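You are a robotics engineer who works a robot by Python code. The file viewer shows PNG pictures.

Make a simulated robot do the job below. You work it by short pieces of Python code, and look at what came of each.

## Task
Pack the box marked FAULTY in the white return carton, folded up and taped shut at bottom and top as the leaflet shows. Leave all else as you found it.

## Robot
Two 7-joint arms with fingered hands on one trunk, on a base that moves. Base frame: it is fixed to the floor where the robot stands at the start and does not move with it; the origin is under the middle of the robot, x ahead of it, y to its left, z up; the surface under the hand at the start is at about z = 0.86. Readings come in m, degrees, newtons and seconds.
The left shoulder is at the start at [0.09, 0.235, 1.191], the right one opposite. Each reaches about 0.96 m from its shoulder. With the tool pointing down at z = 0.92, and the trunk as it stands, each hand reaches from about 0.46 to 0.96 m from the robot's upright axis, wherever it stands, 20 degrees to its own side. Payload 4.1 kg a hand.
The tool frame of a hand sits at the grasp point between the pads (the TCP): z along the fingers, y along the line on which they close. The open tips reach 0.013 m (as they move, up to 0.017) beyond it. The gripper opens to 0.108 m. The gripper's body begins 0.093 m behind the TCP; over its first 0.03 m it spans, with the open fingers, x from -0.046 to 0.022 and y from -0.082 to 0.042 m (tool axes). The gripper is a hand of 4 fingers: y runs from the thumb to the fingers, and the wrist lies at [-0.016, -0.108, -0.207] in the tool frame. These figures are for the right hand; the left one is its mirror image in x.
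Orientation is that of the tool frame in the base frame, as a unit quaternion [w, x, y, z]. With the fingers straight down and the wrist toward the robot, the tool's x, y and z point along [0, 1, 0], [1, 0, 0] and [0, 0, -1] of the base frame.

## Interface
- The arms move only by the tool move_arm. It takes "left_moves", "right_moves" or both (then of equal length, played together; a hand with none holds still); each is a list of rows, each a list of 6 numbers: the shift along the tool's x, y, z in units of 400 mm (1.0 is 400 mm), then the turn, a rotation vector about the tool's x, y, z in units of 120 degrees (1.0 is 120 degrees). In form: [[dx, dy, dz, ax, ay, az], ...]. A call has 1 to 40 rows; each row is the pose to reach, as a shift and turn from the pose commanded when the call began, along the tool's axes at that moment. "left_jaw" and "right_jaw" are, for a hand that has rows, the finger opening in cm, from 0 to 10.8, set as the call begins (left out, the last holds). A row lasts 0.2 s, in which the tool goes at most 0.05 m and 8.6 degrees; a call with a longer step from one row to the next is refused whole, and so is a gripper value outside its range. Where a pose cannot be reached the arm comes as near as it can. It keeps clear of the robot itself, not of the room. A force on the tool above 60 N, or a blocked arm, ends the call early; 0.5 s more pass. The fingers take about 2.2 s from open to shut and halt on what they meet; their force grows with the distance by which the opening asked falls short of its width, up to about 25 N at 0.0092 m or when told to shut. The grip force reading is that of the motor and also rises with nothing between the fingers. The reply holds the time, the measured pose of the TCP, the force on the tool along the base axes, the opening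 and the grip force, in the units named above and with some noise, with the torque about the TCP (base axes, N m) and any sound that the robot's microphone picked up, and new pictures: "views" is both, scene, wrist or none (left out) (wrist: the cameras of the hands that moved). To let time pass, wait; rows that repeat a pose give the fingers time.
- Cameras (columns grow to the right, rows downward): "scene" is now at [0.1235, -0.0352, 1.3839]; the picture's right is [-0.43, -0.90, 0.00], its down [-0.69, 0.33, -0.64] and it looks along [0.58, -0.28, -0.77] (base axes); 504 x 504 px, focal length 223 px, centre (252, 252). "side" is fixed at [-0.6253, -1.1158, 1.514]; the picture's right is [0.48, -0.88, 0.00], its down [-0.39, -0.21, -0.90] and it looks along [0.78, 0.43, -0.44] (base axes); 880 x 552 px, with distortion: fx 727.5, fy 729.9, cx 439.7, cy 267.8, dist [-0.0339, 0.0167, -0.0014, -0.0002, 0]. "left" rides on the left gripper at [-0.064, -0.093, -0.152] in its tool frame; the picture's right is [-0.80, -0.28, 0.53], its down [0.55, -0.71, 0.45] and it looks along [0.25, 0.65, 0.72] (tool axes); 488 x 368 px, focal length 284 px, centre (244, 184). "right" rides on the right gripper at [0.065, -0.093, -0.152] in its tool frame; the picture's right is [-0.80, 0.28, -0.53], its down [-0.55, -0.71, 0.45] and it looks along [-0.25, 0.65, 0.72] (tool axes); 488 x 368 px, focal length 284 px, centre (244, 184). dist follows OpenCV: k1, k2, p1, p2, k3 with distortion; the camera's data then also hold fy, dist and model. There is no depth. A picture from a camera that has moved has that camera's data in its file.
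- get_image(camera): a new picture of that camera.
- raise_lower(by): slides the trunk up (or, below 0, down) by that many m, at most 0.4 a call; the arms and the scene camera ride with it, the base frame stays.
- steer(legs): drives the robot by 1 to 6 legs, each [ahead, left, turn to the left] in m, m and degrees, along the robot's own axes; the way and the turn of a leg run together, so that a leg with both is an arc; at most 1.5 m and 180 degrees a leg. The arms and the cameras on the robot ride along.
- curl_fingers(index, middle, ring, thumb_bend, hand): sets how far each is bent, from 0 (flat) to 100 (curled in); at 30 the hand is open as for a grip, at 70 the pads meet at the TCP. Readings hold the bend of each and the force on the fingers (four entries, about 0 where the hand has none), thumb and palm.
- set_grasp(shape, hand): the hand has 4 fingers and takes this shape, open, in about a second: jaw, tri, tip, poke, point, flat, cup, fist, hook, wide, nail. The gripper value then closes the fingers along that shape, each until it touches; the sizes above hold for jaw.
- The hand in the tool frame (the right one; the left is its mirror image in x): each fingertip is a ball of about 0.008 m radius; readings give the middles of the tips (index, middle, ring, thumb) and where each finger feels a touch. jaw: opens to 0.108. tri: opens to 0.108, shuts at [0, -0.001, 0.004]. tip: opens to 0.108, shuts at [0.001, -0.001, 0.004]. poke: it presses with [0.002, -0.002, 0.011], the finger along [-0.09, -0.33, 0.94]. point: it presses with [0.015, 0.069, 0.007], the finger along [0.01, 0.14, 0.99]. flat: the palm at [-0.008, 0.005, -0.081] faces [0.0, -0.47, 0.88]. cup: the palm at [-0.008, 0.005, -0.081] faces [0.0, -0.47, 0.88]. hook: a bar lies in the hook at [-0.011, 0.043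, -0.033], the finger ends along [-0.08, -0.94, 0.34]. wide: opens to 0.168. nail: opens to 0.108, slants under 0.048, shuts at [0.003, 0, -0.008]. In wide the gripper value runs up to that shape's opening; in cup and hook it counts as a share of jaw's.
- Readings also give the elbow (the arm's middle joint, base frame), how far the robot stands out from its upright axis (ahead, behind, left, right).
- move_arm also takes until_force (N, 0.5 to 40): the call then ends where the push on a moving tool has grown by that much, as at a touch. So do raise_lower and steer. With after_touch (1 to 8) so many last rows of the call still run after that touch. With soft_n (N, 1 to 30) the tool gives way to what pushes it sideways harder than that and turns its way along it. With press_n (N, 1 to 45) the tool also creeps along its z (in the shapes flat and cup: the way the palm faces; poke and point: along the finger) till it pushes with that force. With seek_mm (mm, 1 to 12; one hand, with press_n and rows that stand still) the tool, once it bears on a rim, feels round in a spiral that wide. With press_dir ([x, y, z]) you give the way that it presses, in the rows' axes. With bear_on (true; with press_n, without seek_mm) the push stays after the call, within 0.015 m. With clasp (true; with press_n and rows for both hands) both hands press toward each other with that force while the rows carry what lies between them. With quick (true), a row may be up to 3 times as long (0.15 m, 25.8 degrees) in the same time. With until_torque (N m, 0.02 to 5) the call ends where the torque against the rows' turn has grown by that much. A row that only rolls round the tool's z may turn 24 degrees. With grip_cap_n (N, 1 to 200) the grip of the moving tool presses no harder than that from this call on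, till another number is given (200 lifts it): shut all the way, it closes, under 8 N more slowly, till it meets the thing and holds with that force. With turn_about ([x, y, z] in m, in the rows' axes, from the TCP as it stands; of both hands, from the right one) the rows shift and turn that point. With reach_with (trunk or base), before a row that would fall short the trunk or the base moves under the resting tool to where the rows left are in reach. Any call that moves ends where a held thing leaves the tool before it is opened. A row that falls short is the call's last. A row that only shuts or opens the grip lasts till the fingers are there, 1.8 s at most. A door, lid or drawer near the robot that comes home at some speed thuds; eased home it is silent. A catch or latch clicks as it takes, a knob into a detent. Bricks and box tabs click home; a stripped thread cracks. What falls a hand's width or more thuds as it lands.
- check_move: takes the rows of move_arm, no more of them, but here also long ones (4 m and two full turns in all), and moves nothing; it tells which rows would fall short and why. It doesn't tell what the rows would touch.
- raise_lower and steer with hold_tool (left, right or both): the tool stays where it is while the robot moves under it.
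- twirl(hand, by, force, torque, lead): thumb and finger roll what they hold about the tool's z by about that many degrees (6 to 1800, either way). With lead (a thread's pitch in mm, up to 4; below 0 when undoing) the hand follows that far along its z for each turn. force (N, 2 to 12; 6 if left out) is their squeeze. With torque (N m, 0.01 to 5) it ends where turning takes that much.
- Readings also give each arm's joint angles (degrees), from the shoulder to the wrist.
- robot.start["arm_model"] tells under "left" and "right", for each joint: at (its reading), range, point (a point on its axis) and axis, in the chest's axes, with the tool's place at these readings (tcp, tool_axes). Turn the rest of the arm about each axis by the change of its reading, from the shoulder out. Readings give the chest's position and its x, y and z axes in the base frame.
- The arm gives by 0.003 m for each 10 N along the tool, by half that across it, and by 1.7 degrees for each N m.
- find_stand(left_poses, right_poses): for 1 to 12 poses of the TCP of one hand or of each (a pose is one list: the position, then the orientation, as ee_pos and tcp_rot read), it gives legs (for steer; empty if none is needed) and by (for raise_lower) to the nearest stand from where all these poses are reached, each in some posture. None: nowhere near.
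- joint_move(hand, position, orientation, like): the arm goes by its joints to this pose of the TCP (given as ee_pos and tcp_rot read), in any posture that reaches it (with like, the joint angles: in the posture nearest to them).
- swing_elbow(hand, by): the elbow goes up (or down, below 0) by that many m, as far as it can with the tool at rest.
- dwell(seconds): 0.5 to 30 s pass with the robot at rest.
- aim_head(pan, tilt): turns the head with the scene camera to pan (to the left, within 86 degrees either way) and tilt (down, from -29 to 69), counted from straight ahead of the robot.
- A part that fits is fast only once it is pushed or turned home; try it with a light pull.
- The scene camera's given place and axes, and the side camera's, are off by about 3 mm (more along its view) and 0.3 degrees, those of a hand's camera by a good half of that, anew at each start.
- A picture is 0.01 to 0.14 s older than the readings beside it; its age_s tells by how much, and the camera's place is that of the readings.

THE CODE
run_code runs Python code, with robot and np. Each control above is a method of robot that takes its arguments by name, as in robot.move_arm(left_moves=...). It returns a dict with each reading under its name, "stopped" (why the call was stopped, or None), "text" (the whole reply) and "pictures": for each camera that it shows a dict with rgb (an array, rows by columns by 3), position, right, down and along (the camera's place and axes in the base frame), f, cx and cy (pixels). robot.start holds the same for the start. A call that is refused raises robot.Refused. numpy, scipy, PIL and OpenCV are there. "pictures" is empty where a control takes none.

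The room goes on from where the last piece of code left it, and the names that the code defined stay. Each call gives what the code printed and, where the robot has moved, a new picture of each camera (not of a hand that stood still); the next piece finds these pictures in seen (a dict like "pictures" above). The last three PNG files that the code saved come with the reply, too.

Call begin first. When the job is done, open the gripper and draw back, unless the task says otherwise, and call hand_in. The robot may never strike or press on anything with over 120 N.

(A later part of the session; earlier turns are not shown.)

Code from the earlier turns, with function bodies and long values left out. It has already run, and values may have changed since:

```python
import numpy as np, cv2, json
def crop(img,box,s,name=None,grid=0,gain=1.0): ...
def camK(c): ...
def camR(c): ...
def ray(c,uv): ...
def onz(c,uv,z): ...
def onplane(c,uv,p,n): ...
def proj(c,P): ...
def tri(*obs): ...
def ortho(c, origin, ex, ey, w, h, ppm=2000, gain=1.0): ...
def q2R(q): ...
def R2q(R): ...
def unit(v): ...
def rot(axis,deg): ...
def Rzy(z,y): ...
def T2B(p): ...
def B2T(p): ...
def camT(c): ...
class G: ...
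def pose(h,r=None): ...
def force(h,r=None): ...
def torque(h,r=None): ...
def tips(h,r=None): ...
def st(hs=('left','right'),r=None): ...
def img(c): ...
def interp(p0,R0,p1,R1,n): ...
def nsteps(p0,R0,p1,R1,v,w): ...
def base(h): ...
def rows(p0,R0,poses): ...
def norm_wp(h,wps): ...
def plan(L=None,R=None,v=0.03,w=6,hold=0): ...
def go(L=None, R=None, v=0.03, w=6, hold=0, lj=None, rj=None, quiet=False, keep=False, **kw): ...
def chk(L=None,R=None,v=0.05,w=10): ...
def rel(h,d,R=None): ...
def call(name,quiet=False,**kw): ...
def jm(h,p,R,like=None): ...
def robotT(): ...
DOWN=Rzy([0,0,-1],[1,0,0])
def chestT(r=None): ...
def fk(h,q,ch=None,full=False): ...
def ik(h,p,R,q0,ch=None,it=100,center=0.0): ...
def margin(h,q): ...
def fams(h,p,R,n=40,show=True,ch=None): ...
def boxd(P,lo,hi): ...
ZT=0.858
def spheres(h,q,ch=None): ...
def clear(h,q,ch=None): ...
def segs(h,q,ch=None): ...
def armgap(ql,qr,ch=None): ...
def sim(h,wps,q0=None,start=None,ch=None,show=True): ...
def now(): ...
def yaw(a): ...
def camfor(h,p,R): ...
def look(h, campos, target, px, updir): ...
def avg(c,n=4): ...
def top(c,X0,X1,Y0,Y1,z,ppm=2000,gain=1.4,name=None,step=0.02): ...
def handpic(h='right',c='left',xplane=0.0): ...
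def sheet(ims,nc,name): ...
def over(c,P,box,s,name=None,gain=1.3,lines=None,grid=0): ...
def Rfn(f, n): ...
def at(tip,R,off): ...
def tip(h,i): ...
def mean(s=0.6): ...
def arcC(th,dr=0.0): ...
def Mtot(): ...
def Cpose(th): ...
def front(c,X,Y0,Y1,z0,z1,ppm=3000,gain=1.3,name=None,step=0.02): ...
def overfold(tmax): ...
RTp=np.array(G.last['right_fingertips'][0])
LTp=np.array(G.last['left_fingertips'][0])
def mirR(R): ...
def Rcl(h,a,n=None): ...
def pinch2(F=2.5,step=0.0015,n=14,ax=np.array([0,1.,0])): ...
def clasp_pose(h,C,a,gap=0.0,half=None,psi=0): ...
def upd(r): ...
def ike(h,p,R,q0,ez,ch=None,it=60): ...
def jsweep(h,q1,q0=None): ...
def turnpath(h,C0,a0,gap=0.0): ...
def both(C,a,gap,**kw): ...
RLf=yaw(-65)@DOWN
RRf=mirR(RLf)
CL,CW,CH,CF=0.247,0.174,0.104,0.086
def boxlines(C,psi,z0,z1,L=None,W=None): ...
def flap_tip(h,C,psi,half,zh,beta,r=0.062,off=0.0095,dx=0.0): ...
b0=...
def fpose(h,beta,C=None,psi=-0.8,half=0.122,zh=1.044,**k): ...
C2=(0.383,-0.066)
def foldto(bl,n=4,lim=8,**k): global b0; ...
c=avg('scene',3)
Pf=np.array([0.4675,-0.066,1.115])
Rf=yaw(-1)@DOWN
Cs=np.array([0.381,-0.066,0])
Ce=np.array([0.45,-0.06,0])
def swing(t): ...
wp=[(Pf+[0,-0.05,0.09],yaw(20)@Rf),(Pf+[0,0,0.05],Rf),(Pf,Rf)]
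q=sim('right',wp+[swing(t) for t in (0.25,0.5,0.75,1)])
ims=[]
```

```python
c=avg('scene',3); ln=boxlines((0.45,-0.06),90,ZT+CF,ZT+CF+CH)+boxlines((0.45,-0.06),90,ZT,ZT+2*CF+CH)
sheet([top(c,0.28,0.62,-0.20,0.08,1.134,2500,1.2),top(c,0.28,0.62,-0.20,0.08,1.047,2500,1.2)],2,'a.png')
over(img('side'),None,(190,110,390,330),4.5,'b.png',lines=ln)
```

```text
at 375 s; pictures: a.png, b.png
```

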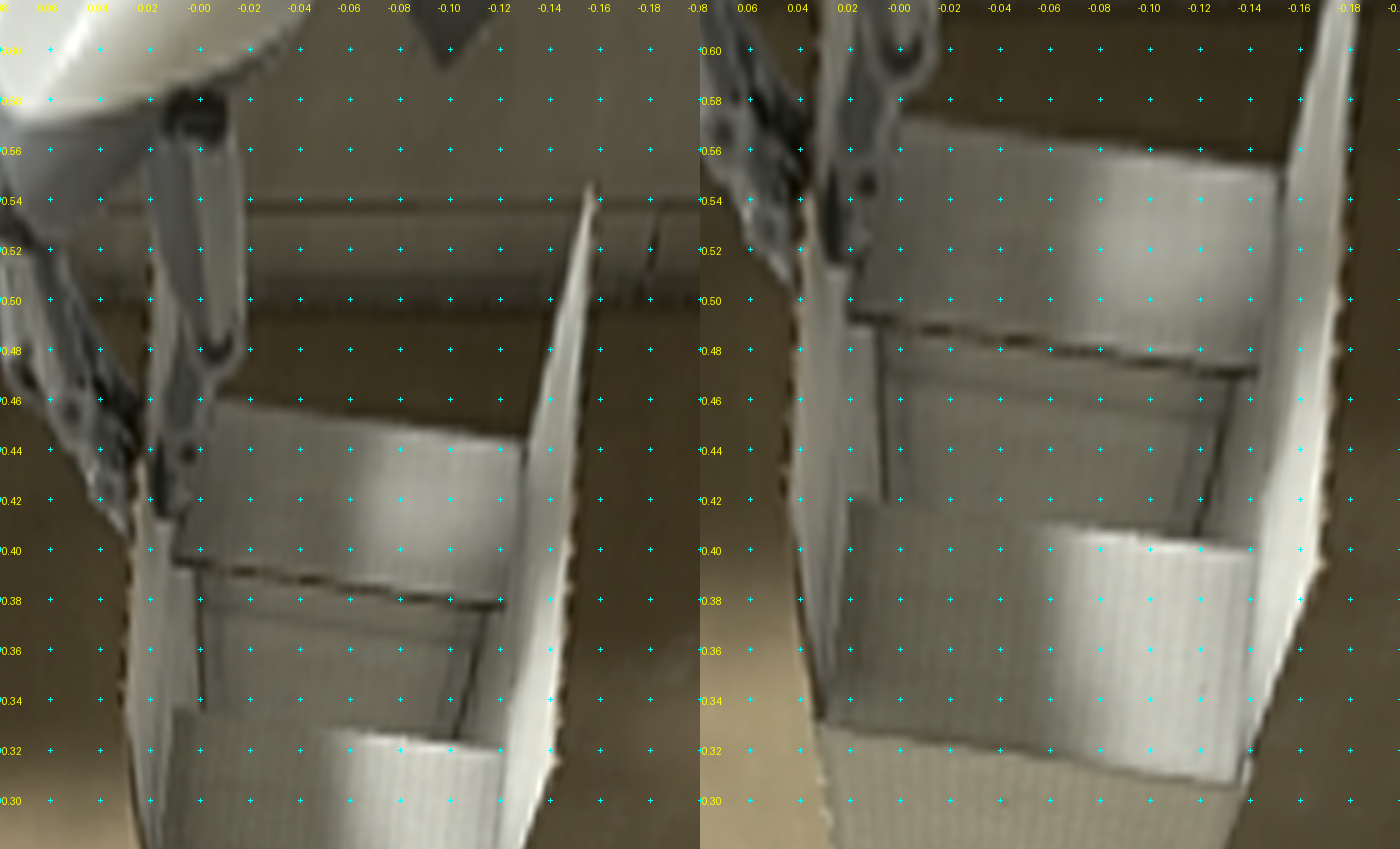

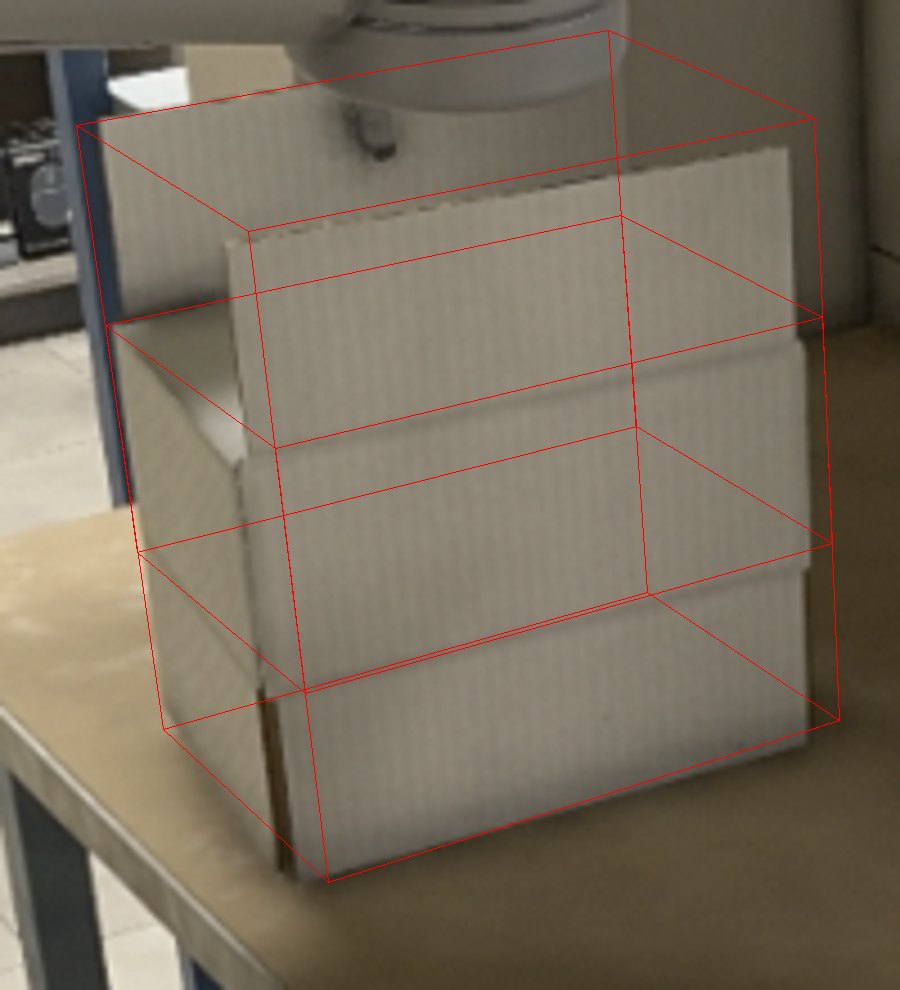

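```python
go(R=rel('right',[0,0,0],yaw(3.5)),keep=True,quiet=True)
go(R=rel('right',[0.02,0,0]),v=0.005,keep=True,quiet=True)
go(R=rel('right',[-0.018,0,0]),v=0.004,keep=True,hold=2,quiet=True)
c=avg('scene',3); sheet([top(c,0.28,0.62,-0.20,0.08,1.134,2500,1.2),top(c,0.28,0.62,-0.20,0.08,1.047,2500,1.2)],2,'a.png')
```

```text
at 379 s; pictures: scene, right, side, a.png
```

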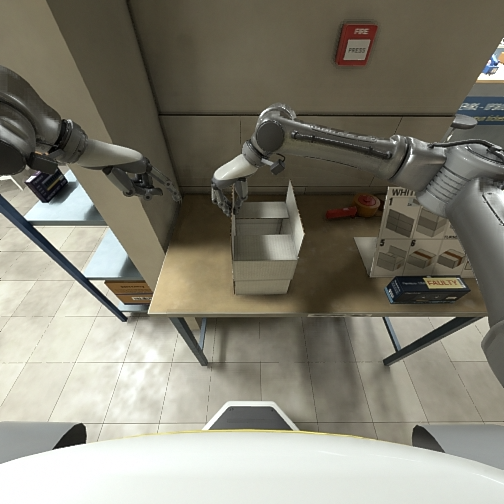

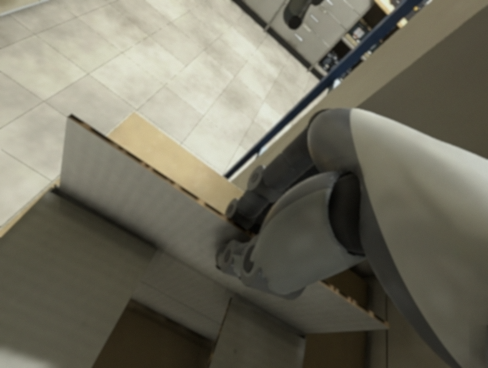

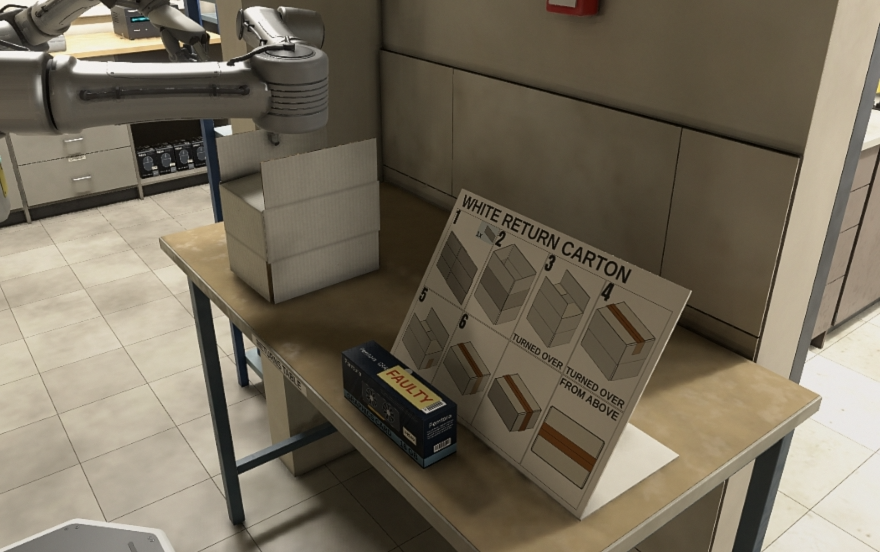

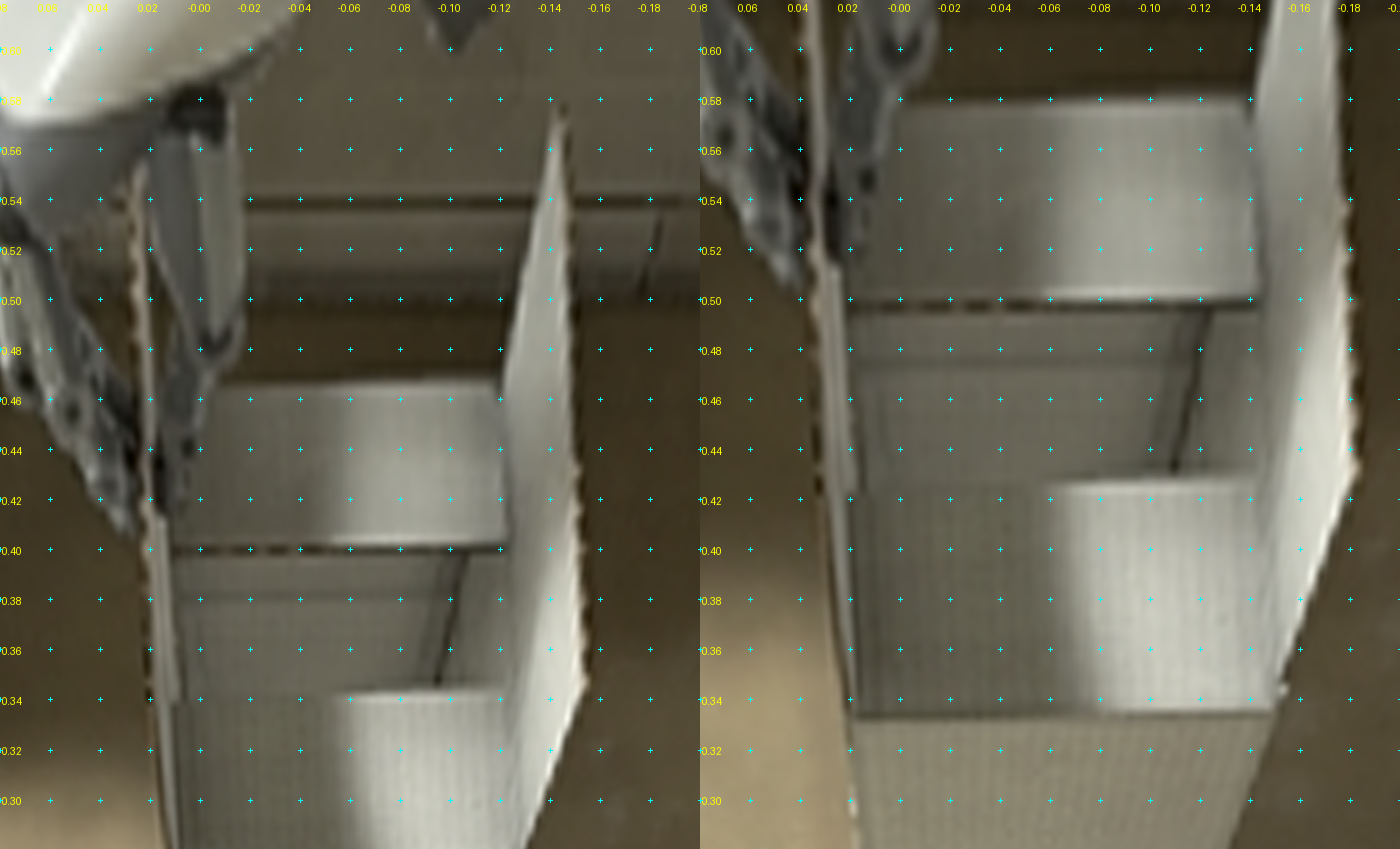

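```python
go(R=rel('right',[0,0,0]),rj=4,hold=6,keep=True,quiet=True,grip_cap_n=200)
go(R=rel('right',[0,0,0.07]),v=0.015,quiet=True)
go(R=([0.45,-0.27,1.21],yaw(60)@DOWN),quiet=True); now()
c=avg('scene',3); sheet([top(c,0.28,0.62,-0.20,0.08,1.134,2500,1.2),top(c,0.28,0.62,-0.20,0.08,1.047,2500,1.2)],2,'a.png')
```

```text
clear [('left', (0.135, 'lwall', 'hand')), ('right', (0.235, 'leaflet', 'hand'))] gap 0.421
at 386 s; pictures: scene, right, side, a.png
```

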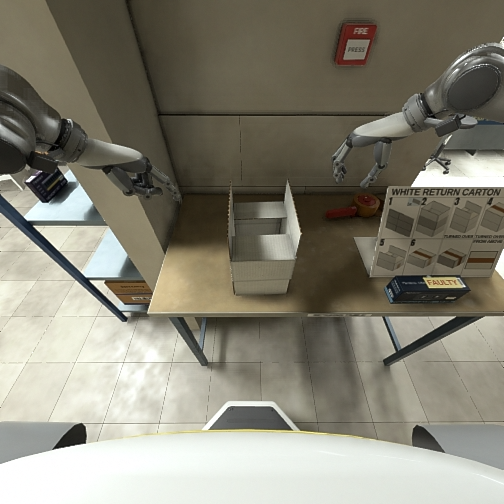

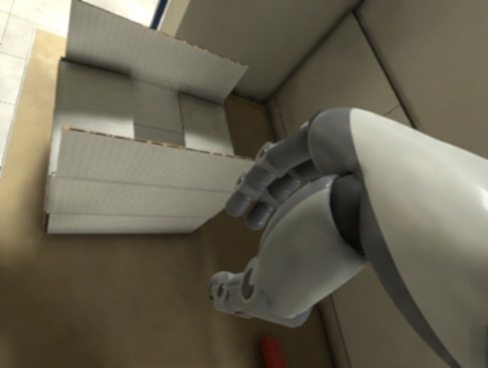

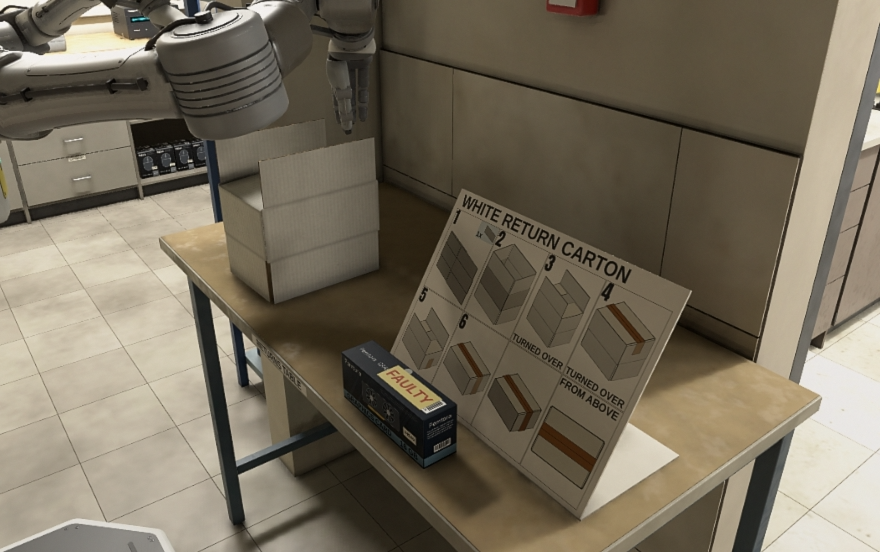

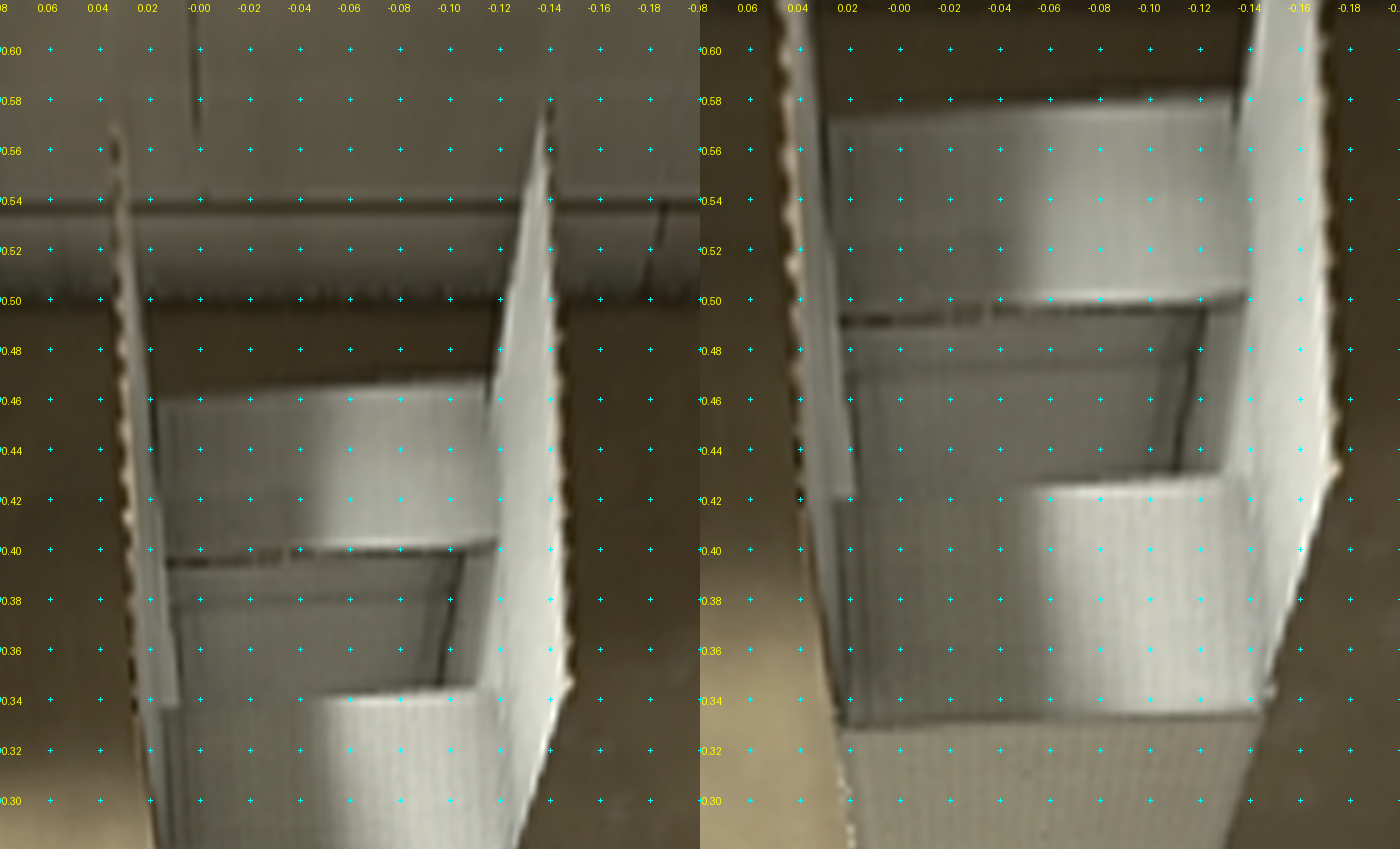

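```python
call('set_grasp',shape='point',hand='right',quiet=True); mean(0.8)
C2=(0.4555,-0.057); KL=dict(psi=2.4,half=0.0855,zh=1.048,r=0.064)
pl=fpose('left',-12,**KL); pr=fpose('right',-12,**KL)
wl=[(pl[0]+[0,0.02,0.08],pl[1]),pl]; wr=[(pr[0]+[0,-0.02,0.08],pr[1]),pr]
sim('left',wl); sim('right',wr)
go(L=wl,R=wr,v=0.02,keep=True,quiet=True); now(); b0=-12
foldto([10,35,60,80,90],lim=10,**KL)
crop(img('side'),(190,110,400,330),4,'a.png',gain=1.2)
```

```text
left q [ 57.  59. -33. 120.  89. -77.   5.] margin 13 err 0.0 clear (0.058, 'lwall', 'wrist') elb [0.19 0.48 1.26]
left q [ 52.  57. -40. 121.  79. -71.   5.] margin 23 err 0.0 clear (0.06, 'lwall', 'wrist') elb [0.19 0.47 1.22]
right q [ 71.  75. -55. 114. 107. -61. -13.] margin 30 err 0.0 clear (0.224, 'leaflet', 'hand') elb [ 0.16 -0.58  1.36]
right q [ 65.  71. -59. 116.  97. -54. -11.] margin 28 err 0.0 clear (0.182, 'leaflet', 'wrist') elb [ 0.17 -0.57  1.32]
clear [('left', (0.069, 'lwall', 'wrist')), ('right', (0.186, 'leaflet', 'wrist'))] gap 0.289
10 None [3.6, 0.1, 0.1, 0.0, 0.0, 0.0] [3.4, 0.1, 0.1, 0.0, 0.0, 0.0] [0.6 3.1 1.4] [ 0.3 -3.5  0.9]
35 None [5.8, 0.0, 0.0, 0.1, 0.0, 0.0] [6.1, 0.1, 0.0, 0.1, 0.0, 0.0] [-0.9  5.2  1.4] [ 0.8 -5.1  2.3]
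60 None [3.7, 0.0, 0.0, 0.0, 0.1, 0.1] [4.8, 0.1, 0.0, 0.0, 0.0, 0.0] [1.  3.3 2.9] [ 0.7 -3.3  4.2]
80 None [4.1, 0.0, 0.0, 0.0, 0.1, 0.1] [4.3, 0.0, 0.0, 0.0, 0.0, 0.1] [-0.4  2.8  3.7] [ 1.3 -2.4  4.2]
90 None [3.7, 0.0, 0.1, 0.0, 0.0, 0.1] [3.9, 0.1, 0.0, 0.0, 0.0, 0.0] [0.7 0.7 3.1] [ 1.2 -1.1  3.2]
at 399 s; pictures: scene, right, left, side, a.png
```

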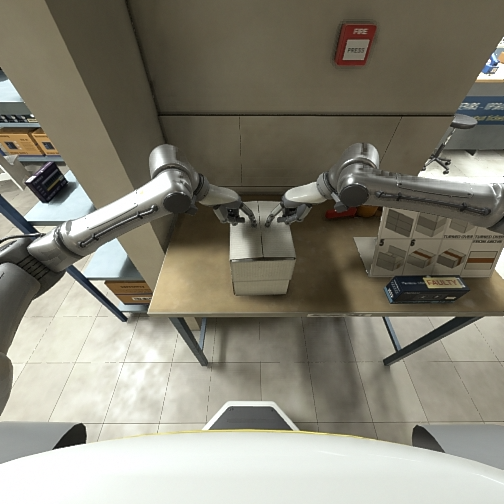

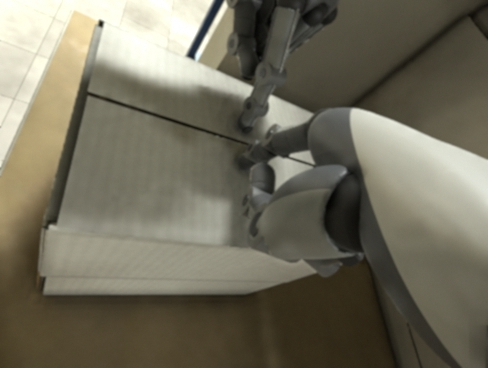

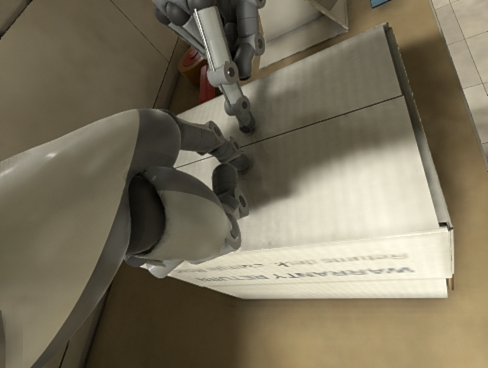

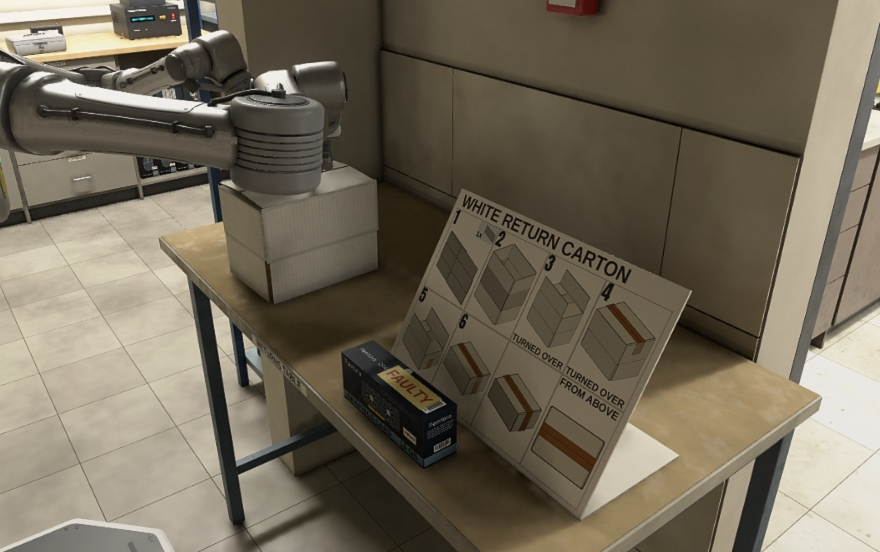

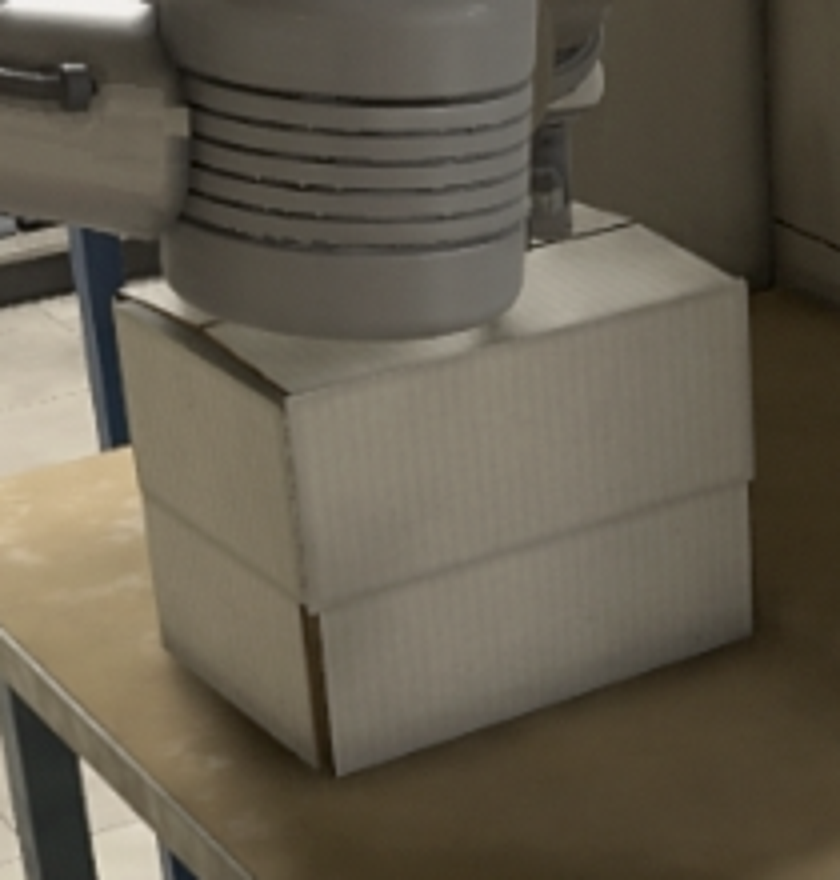

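```python
cl=avg('left',3); cr=avg('right',3); print(tips('left')[0],tips('right')[0])
sheet([top(cl,0.30,0.60,-0.17,0.05,1.05,3000,1.0,step=0.01),top(cr,0.30,0.60,-0.17,0.05,1.05,3000,1.2,step=0.01)],2,'a.png')
for b in (92,94,96,98,101):
    ok=foldto([b],n=1,lim=9,**KL); print(tips('left')[0],tips('right')[0])
    if not ok: break
```

```text
[ 0.4567 -0.037   1.0607] [ 0.4554 -0.0767  1.0576]
92 None [3.9, 0.0, 0.0, 0.0, 0.0, 0.0] [3.9, 0.0, 0.0, 0.0, 0.0, 0.0] [0.3 0.3 3.3] [-0.3 -1.8  3.9]
[ 0.4559 -0.0383  1.0589] [ 0.4548 -0.0762  1.0566]
94 None [3.7, 0.0, 0.0, 0.1, 0.0, 0.0] [4.0, 0.0, 0.0, 0.0, 0.0, 0.1] [1.1 0.6 2.5] [-0.7 -2.1  3.9]
[ 0.4552 -0.0384  1.0551] [ 0.4563 -0.0769  1.0554]
96 None [4.6, 0.0, 0.1, 0.0, 0.0, 0.0] [6.2, 0.1, 0.0, 0.1, 0.0, 0.0] [1.  0.7 4.3] [-0.4 -2.5  6.5]
[ 0.4549 -0.0359  1.0534] [ 0.4553 -0.0769  1.0528]
98 None [8.2, 0.0, 0.0, 0.0, 0.1, 0.0] [8.8, 0.0, 0.1, 0.0, 0.0, 0.0] [0.9 2.3 7.9] [-1.5 -3.8  9.1]
[ 0.4558 -0.0377  1.0521] [ 0.4536 -0.0756  1.0544]
101 None [13.2, 0.0, 0.1, 0.0, 0.0, 0.0] [13.6, 0.0, 0.0, 0.0, 0.0, 0.1] [-1.2  4.2 13.1] [-0.3 -5.5 12.9]
[ 0.4545 -0.0375  1.0553] [ 0.4536 -0.0752  1.0541]
at 403 s; pictures: scene, right, left, side, a.png
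```

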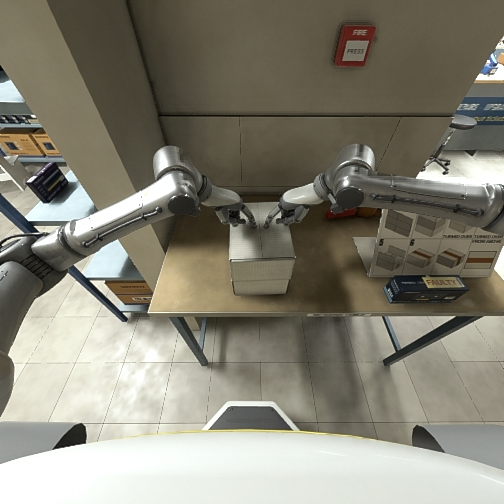

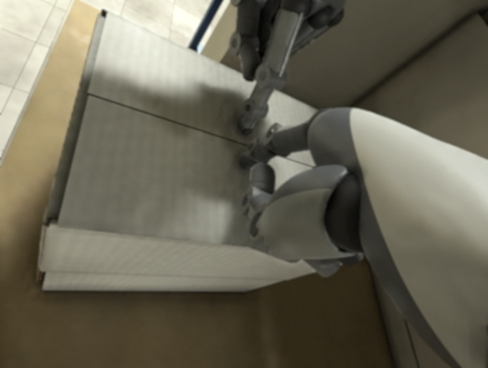

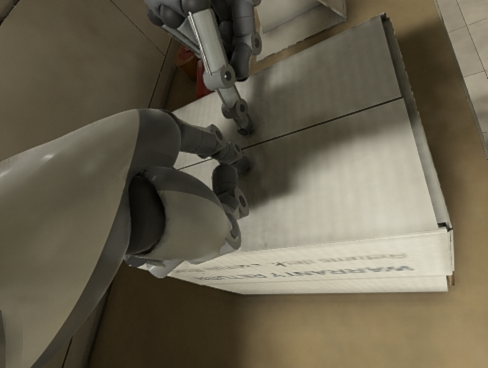

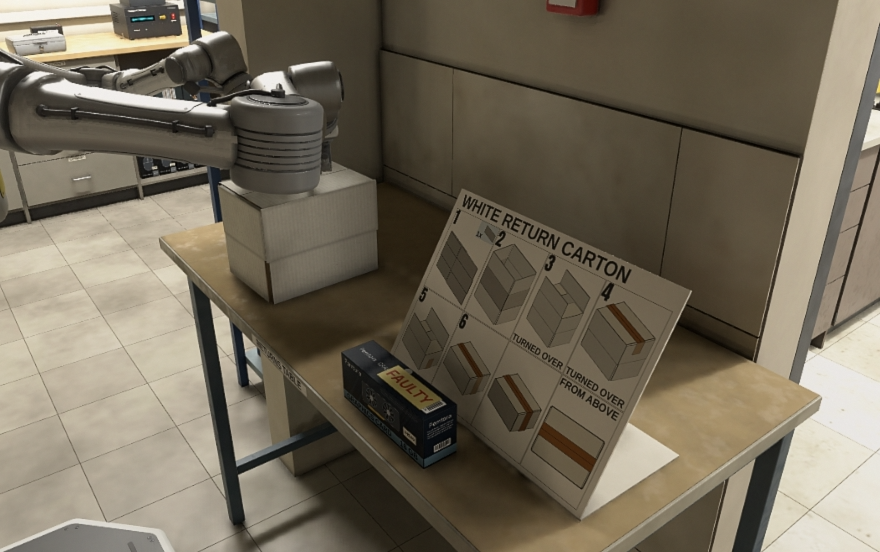

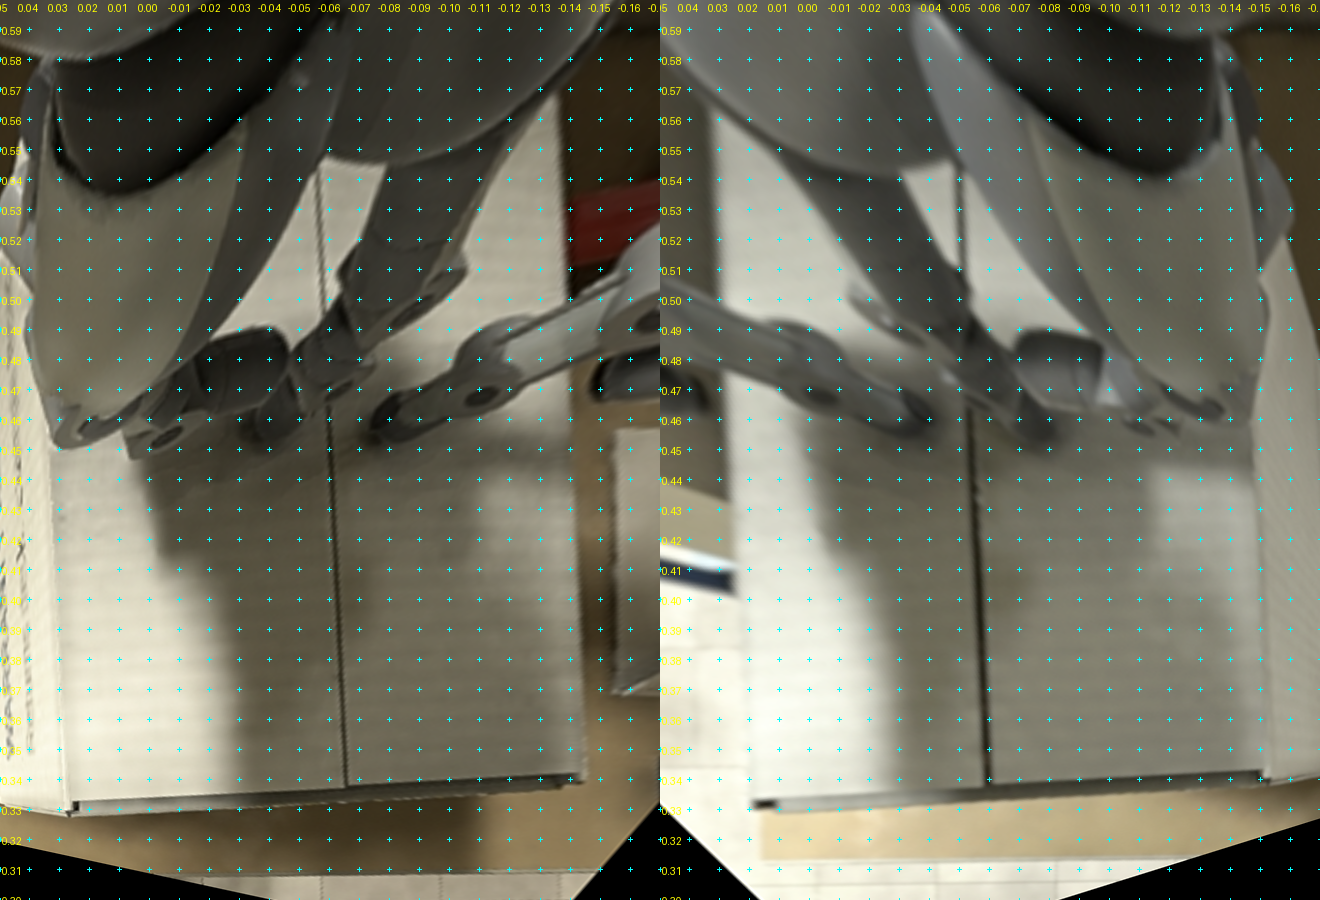

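```python
foldto([90,75,60,50,40],n=2,lim=20,**KL)
go(L=rel('left',[-0.03,0.06,0.08]),R=rel('right',[0,-0.10,0.08]),quiet=True)
c=avg('scene',3); front(c,0.337,-0.18,0.06,0.98,1.14,3500,1.2,'a.png')
call('set_grasp',shape='wide',hand='right',quiet=True)
go(R=([0.47,-0.32,1.15],DOWN),rj=10.8,hold=4,quiet=True); print(G.last['right_fingertips'],G.last['right_opening'])
p,R=look('left',np.array([0.42,0.05,1.33]),[0.46,-0.32,1.22],(370,160),[1,0,0.5]); sim('left',[(p,R)]); print(p)
```

```text
90 None [2.4, 0.1, 0.0, 0.1, 0.0, 0.0] [2.8, 0.1, 0.1, 0.1, 0.0, 0.1] [1.  0.  2.2] [ 0.7 -0.6  2.6]
75 None [1.6, 0.0, 0.0, 0.0, 0.0, 0.1] [1.2, 0.1, 0.0, 0.0, 0.1, 0.0] [0.4 0.5 2.1] [ 0.2 -0.4  0.7]
60 None [0.0, 0.0, 0.0, 0.0, 0.0, 0.0] [0.1, 0.0, 0.1, 0.0, 0.1, 0.0] [-0.5  0.2  0.4] [ 0.  -0.3 -0.3]
50 None [0.0, 0.1, 0.0, 0.1, 0.0, 0.1] [0.0, 0.1, 0.0, 0.0, 0.0, 0.0] [-0.8 -0.5 -0.2] [-0.6 -0.2  0.7]
40 None [0.0, 0.0, 0.0, 0.0, 0.0, 0.0] [0.1, 0.0, 0.0, 0.1, 0.0, 0.0] [-0.1  0.1  0.3] [ 0.2 -0.4  0. ]
[[0.0077, 0.0567, 0.0046], [-0.0108, 0.0625, 0.0038], [-0.028, 0.062, -0.0008], [-0.0072, -0.0611, 0.0021]] 0.1054
left q [ 55.  34. -32. 106.  82. -54.  42.] margin 22 err 0.0 clear (0.057, 'lwall', 'wrist') elb [0.25 0.35 1.15]
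[ 0.4787 -0.0836  1.2094]
at 416 s; pictures: scene, right, left, side, a.png
```

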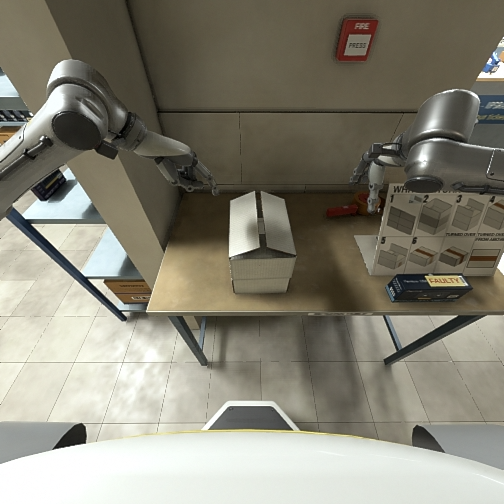

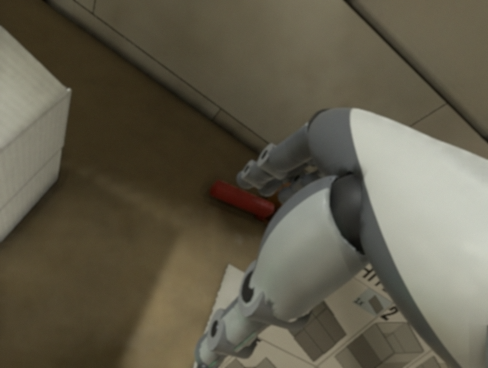

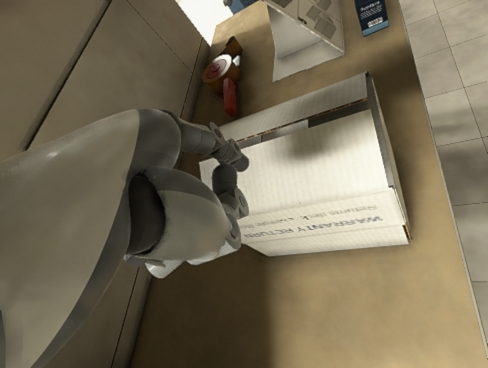

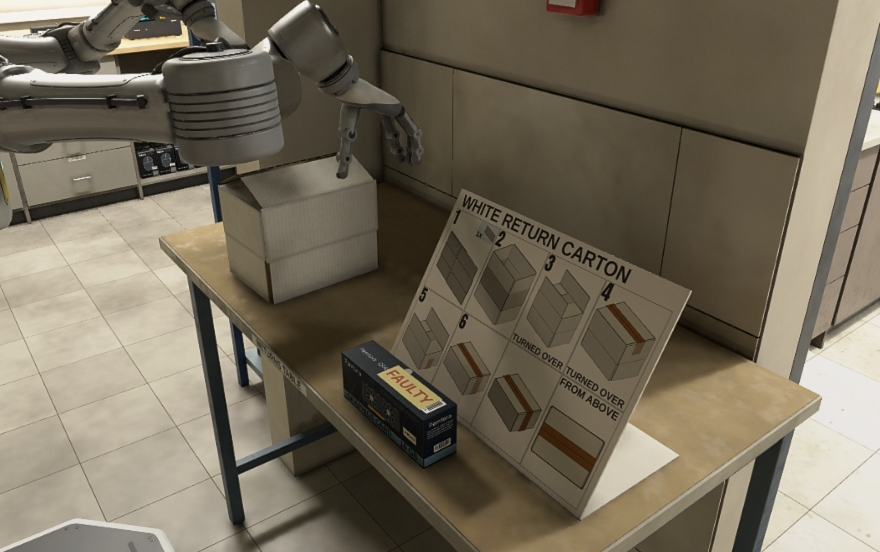

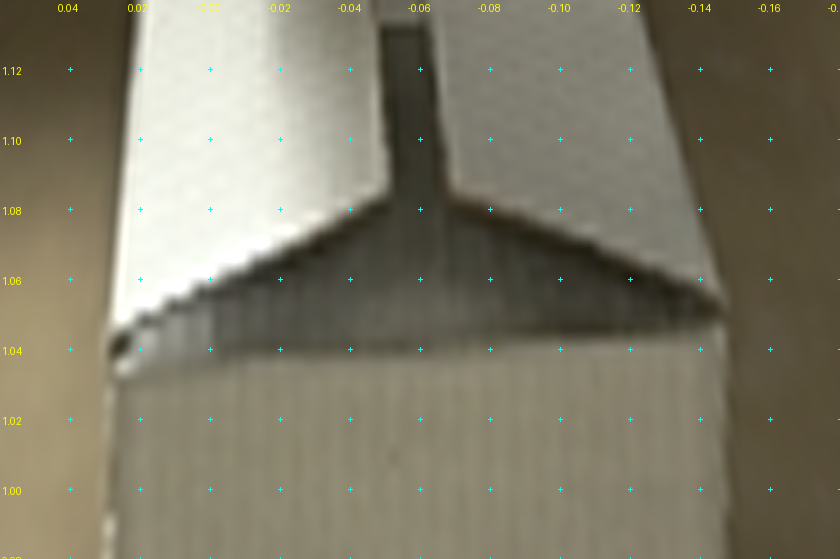

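```python
GH_p=np.array([0.7368,-0.640,0.887]); GH_R=np.c_[[0.98,0.2,0],[-0.2,0.98,0],[0,0,1]]; GH_R=Rzy([0,0,1],[-0.2,0.98,0])
ROLL=np.array([0.060,0.106,0.0])
print(GH_R, GH_p+GH_R@ROLL)
def grip_in_G(gam,w=0.012):
    R=Rzy([0,0,-1],[np.cos(np.radians(gam)),np.sin(np.radians(gam)),0])
    return ROLL+np.array([0,0,w])-R@np.array([-0.008,0,0.003]),R
def chat(X,Y,dz=0):
    cp,cR=chestT(); x,y,_=robotT(); return (cp+[X-x,Y-y,dz],cR)
for gam in (-15,):
    tp,tR=grip_in_G(gam); p=GH_p+GH_R@tp; R=GH_R@tR; print(p,R[:,1])
    for X,Y,dz in ((0.0,-0.035,0),(0.0,-0.15,0),(0.02,-0.15,0.08),(0.02,-0.25,0.08)):
        ch=chat(X,Y,dz)
        for ez in (1.25,1.32,1.40):
            q,e=ike('right',p,R,[60,50,-70,70,50,-50,60],ez,ch); print(X,Y,dz,ez,q.round(0),round(e,4),clear('right',q,ch))
print(G.last['trunk travel left (down, up)'],G.last['stands out'])
```

```text
[[ 0.9798 -0.2     0.    ]
 [ 0.2     0.9798  0.    ]
 [-0.      0.      1.    ]] [ 0.7744 -0.5241  0.887 ]
[ 0.7749 -0.5162  0.902 ] [ 0.9982 -0.0604  0.    ]
0.0 -0.035 0 1.25 [ 62.  62. -89.  70.  64. -27.  47.] 0.0001 (-0.02, 'leaflet', 'fore')
0.0 -0.035 0 1.32 [  82.   58. -136.   68.   48.   -3.   90.] 0.0001 (0.003, 'leaflet', 'fore')
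0.0 -0.035 0 1.4 [ 101.   42. -147.   78.  114.   17.   52.] 0.23 (0.016, 'back', 'hand')
0.0 -0.15 0 1.25 [ 65.  58. -93.  80.  47. -35.  70.] 0.0 (-0.017, 'leaflet', 'fore')
0.0 -0.15 0 1.32 [  82.   55. -126.   79.   40.  -19.   97.] 0.0 (0.004, 'leaflet', 'fore')
0.0 -0.15 0 1.4 [  95.   47. -147.   68.  -23.   -1.  172.] 0.0804 (0.046, 'leaflet', 'wrist')
0.02 -0.15 0.08 1.25 [ 51.  53. -80.  75.  37. -35.  67.] 0.0 (-0.019, 'leaflet', 'fore')
0.02 -0.15 0.08 1.32 [  68.   53. -113.   73.   31.  -21.   96.] 0.0 (0.004, 'leaflet', 'fore')
0.02 -0.15 0.08 1.4 [  84.   43. -147.   60.  -39.   -3.  172.] 0.1645 (0.04, 'leaflet', 'wrist')
0.02 -0.25 0.08 1.25 [ 56.  47. -87.  78.  32. -42.  80.] 0.0 (-0.019, 'leaflet', 'fore')
0.02 -0.25 0.08 1.32 [  72.   46. -115.   78.   30.  -31.  103.] 0.0 (0.01, 'leaflet', 'fore')
0.02 -0.25 0.08 1.4 [  91.   34. -147.   70.  -10.  -12.  172.] 0.1125 (0.047, 'back', 'hand')
[-0.806, 0.134] [0.707, 0.289, 0.589, 0.634]
at 416 s; pictures: none, as the robot has not moved
```

```python
def hgrip(Gp,GR,u=0.255,roll=20,pitch=8):
    R=GR@rot([1,0,0],-roll)@rot([0,1,0],pitch)@Rzy([0,0,-1],[1,0,0])
    c=Gp+GR@np.array([0.0305,u,0.0])
    return c-R@np.array([-0.002,0,0.004]),R
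p,R=hgrip(GH_p,GH_R); print(p,R, p+R@[-0.016,-0.108,-0.207]); print(p+np.array([[0.009,0.018,0.004],[-0.01,0.018,0.004],[-0.027,0.018,0],[0,-0.018,0.003]])@R.T)
for X,Y,dz in ((-0.08,-0.035,0),(-0.04,-0.035,0),(-0.04,0.05,0)):
    ch=chat(X,Y,dz)
    for ez in (1.2,1.25,1.32):
        q,e=ike('right',p,R,[60,50,-70,70,50,-50,60],ez,ch); print(X,Y,dz,ez,q.round(0),round(e,4),clear('right',q,ch))
GP_p=GH_p+GH_R@np.array([0,0.22,0])+[0.005,0,0]; print(GP_p, GP_p+GH_R@[0.03,0.294,0], GP_p+GH_R@ROLL)
tp,tR=grip_in_G(-15); p=GP_p+GH_R@tp; R=GH_R@tR
for X,Y,dz in ((-0.08,-0.035,0),(-0.04,-0.035,0)):
    ch=chat(X,Y,dz)
    for ez in (1.2,1.25,1.32):
        q,e=ike('right',p,R,[60,50,-70,70,50,-50,60],ez,ch); print(X,Y,dz,ez,q.round(0),round(e,4),clear('right',q,ch))
```

```text
[ 0.7156 -0.3808  0.89  ] [[-0.1879  0.9798 -0.0686]
 [ 0.9207  0.1514 -0.3597]
 [-0.342  -0.1308 -0.9305]] [ 0.627  -0.3374  1.1023]
[[ 0.7313 -0.3712  0.8809]
 [ 0.7348 -0.3887  0.8874]
 [ 0.7383 -0.4029  0.8969]
 [ 0.6978 -0.3846  0.8896]]
-0.08 -0.035 0 1.2 [ 62.  46. -80.  71.  45. -53.  40.] 0.0 (0.015, 'leaflet', 'fore')
-0.08 -0.035 0 1.25 [  72.   48. -100.   72.   51.  -44.   50.] 0.0001 (0.017, 'leaflet', 'fore')
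-0.08 -0.035 0 1.32 [  87.   42. -134.   72.   58.  -27.   69.] 0.0 (0.036, 'leaflet', 'fore')
-0.04 -0.035 0 1.2 [ 59.  52. -79.  82.  40. -57.  46.] 0.0 (0.003, 'leaflet', 'fore')
-0.04 -0.035 0 1.25 [ 69.  53. -97.  83.  44. -49.  55.] 0.0 (0.007, 'leaflet', 'fore')
-0.04 -0.035 0 1.32 [  84.   50. -126.   83.   47.  -35.   73.] 0.0 (0.023, 'leaflet', 'fore')
-0.04 0.05 0 1.2 [ 55.  56. -74.  78.  43. -51.  36.] 0.0 (0.022, 'leaflet', 'fore')
-0.04 0.05 0 1.25 [ 65.  58. -94.  79.  47. -42.  46.] 0.0 (0.022, 'leaflet', 'fore')
-0.04 0.05 0 1.32 [  83.   55. -128.   79.   49.  -27.   66.] 0.0001 (0.036, 'leaflet', 'fore')
[ 0.6978 -0.4244  0.887 ] [ 0.6684 -0.1304  0.887 ] [ 0.7354 -0.3086  0.887 ]
-0.08 -0.035 0 1.2 [ 63.  45. -80.  72.  45. -46.  65.] 0.0 (0.031, 'leaflet', 'fore')
-0.08 -0.035 0 1.25 [ 72.  46. -99.  73.  49. -37.  76.] 0.0001 (0.036, 'leaflet', 'fore')
-0.08 -0.035 0 1.32 [  87.   41. -132.   73.   49.  -20.  101.] 0.0 (0.056, 'leaflet', 'fore')
-0.04 -0.035 0 1.2 [ 60.  50. -79.  83.  39. -50.  71.] 0.0 (0.016, 'leaflet', 'fore')
-0.04 -0.035 0 1.25 [ 70.  51. -96.  84.  41. -42.  82.] 0.0001 (0.021, 'leaflet', 'fore')
-0.04 -0.035 0 1.32 [  85.   48. -125.   83.   39.  -28.  104.] 0.0 (0.044, 'leaflet', 'fore')
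at 416 s; pictures: none, as the robot has not moved
```

```python
p,R=hgrip(GH_p,GH_R,0.265,24,12)
GP_p=GH_p+GH_R@np.array([0,0.27,0])+[0.012,0,0]; pg=GP_p+GH_R@tp; Rg=GH_R@tR; print(GP_p,pg)
for X,Y,dz in ((-0.12,-0.035,0),(-0.10,0.03,0),(-0.08,0.08,0),(-0.10,0.03,0.06)):
    ch=chat(X,Y,dz)
    for ez in (1.22,1.28):
        q,e=ike('right',p,R,[60,50,-70,70,50,-50,60],ez+dz/2,ch); q2,e2=ike('right',pg,Rg,[60,50,-70,70,50,-50,60],ez+dz/2,ch); print(X,Y,dz,ez,q.round(0),round(e,4),clear('right',q,ch),'|',q2.round(0),clear('right',q2,ch))
```

```text
[ 0.6948 -0.3755  0.887 ] [ 0.7329 -0.2516  0.902 ]
-0.12 -0.035 0 1.22 [ 71.  36. -94.  53.  58. -50.  36.] 0.0 (0.054, 'leaflet', 'fore') | [ 71.  36. -91.  60.  53. -41.  66.] (0.083, 'leaflet', 'fore')
-0.12 -0.035 0 1.28 [  84.   33. -128.   55.   78.  -35.   46.] 0.0 (0.069, 'leaflet', 'fore') | [  83.   35. -119.   62.   63.  -27.   81.] (0.097, 'leaflet', 'fore')
-0.1 0.03 0 1.22 [ 67.  44. -90.  59.  55. -49.  34.] 0.0 (0.059, 'leaflet', 'fore') | [ 67.  44. -87.  67.  51. -40.  64.] (0.088, 'leaflet', 'fore')
-0.1 0.03 0 1.28 [  80.   42. -121.   61.   69.  -35.   45.] 0.0 (0.069, 'leaflet', 'fore') | [  79.   44. -114.   68.   57.  -27.   79.] (0.098, 'leaflet', 'fore')
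-0.08 0.08 0 1.22 [ 64.  50. -87.  63.  53. -48.  31.] 0.0 (0.063, 'leaflet', 'fore') | [ 64.  50. -84.  71.  50. -39.  61.] (0.093, 'leaflet', 'fore')
-0.08 0.08 0 1.28 [  77.   49. -117.   64.   65.  -35.   43.] 0.0 (0.071, 'leaflet', 'fore') | [  76.   50. -111.   72.   54.  -27.   77.] (0.101, 'leaflet', 'fore')
-0.1 0.03 0.06 1.22 [ 66.  38. -98.  48.  58. -41.  35.] 0.0 (0.069, 'leaflet', 'fore') | [ 65.  39. -93.  58.  51. -33.  66.] (0.099, 'leaflet', 'fore')
-0.1 0.03 0.06 1.28 [  80.   31. -144.   51.   86.  -21.   49.] 0.0001 (0.084, 'leaflet', 'wrist') | [  78.   36. -127.   59.   55.  -17.   90.] (0.105, 'back', 'hand')
at 416 s; pictures: none, as the robot has not moved
```

```python
call('set_grasp',shape='jaw',hand='right',quiet=True)
go(L=([0.36,0.10,1.22],None),quiet=True)
call('steer',legs=[[0.06,0.04,0]],quiet=True); print(robotT()); now()
ph,Rh=hgrip(GH_p,GH_R,0.265,24,12)
wp=[([0.62,-0.28,1.12],Rh),(ph+[0,0,0.07],Rh)]
sim('right',wp+[(ph,Rh)]); go(R=wp,rj=5.5,v=0.02); now()
def gunlines(Gp,GR,w=0.026):
    f=lambda v,u,w:Gp+GR@np.array([v,u,w]); L=[]
    for cv,cu,r,ww in((0,0,0.0115,0.026),(0.06,0.106,0.054,0.024)):
        a=np.linspace(0,2*np.pi,25); P=[f(cv+r*np.cos(x),cu+r*np.sin(x),ww) for x in a]; L+=list(zip(P[:-1],P[1:]))
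    P=[f(0.02,0.164,0.016),f(0.041,0.164,0.016),f(0.041,0.294,0.016),f(0.02,0.294,0.016)]; L+=list(zip(P,P[1:]+P[:1]))
    L+=[(f(0.025,0.011,0.024),f(0.0167,0.018,0.024)),(f(0.025,0.011,0.024),f(0.025,0.011,-0.024))]
    return L
over(img('right'),None,(100,100,400,368),3.5,'a.png',lines=gunlines(GH_p,GH_R),gain=1.6)
```

```text
(np.float64(-0.10044809357700282), np.float64(0.009564543729090491), 0.1999999999999993)
clear [('left', (0.073, 'lwall', 'wrist')), ('right', (0.165, 'leaflet', 'hand'))] gap 0.296
right q [ 81.  59. -78. 103.  59. -83.  48.] margin 23 err 0.0 clear (0.165, 'leaflet', 'hand') elb [ 0.3  -0.46  1.34]
right q [ 70.  48. -83.  69.  53. -59.  34.] margin 36 err 0.0 clear (0.066, 'leaflet', 'fore') elb [ 0.32 -0.42  1.25]
right q [ 65.  43. -84.  61.  50. -53.  34.] margin 59 err 0.0 clear (0.05, 'leaflet', 'fore') elb [ 0.32 -0.4   1.21]
t 423.2 stopped: None
  right p [ 0.712  -0.3706  0.9616] z [-0.12 -0.43 -0.89] y [ 0.98  0.11 -0.19] F [-0.3 -0.9  0.4] Tq [-0.01  0.01  0.01] open 0.0547 grip 0.2 ff [0.0, 0.0, 0.1, 0.1, 0.0, 0.0]
     q [69.0, 48.6, -81.7, 70.3, 52.1, -60.5, 34.0] elbow [ 0.319 -0.426  1.247]
  | right joints allow a turn about the tool's z of: [80.0, -50.0]
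  err right [-0.0018  0.0001  0.0018] 0.2
clear [('left', (0.074, 'lwall', 'wrist')), ('right', (0.069, 'leaflet', 'fore'))] gap 0.414
at 423 s; pictures: scene, right, left, side, a.png
```

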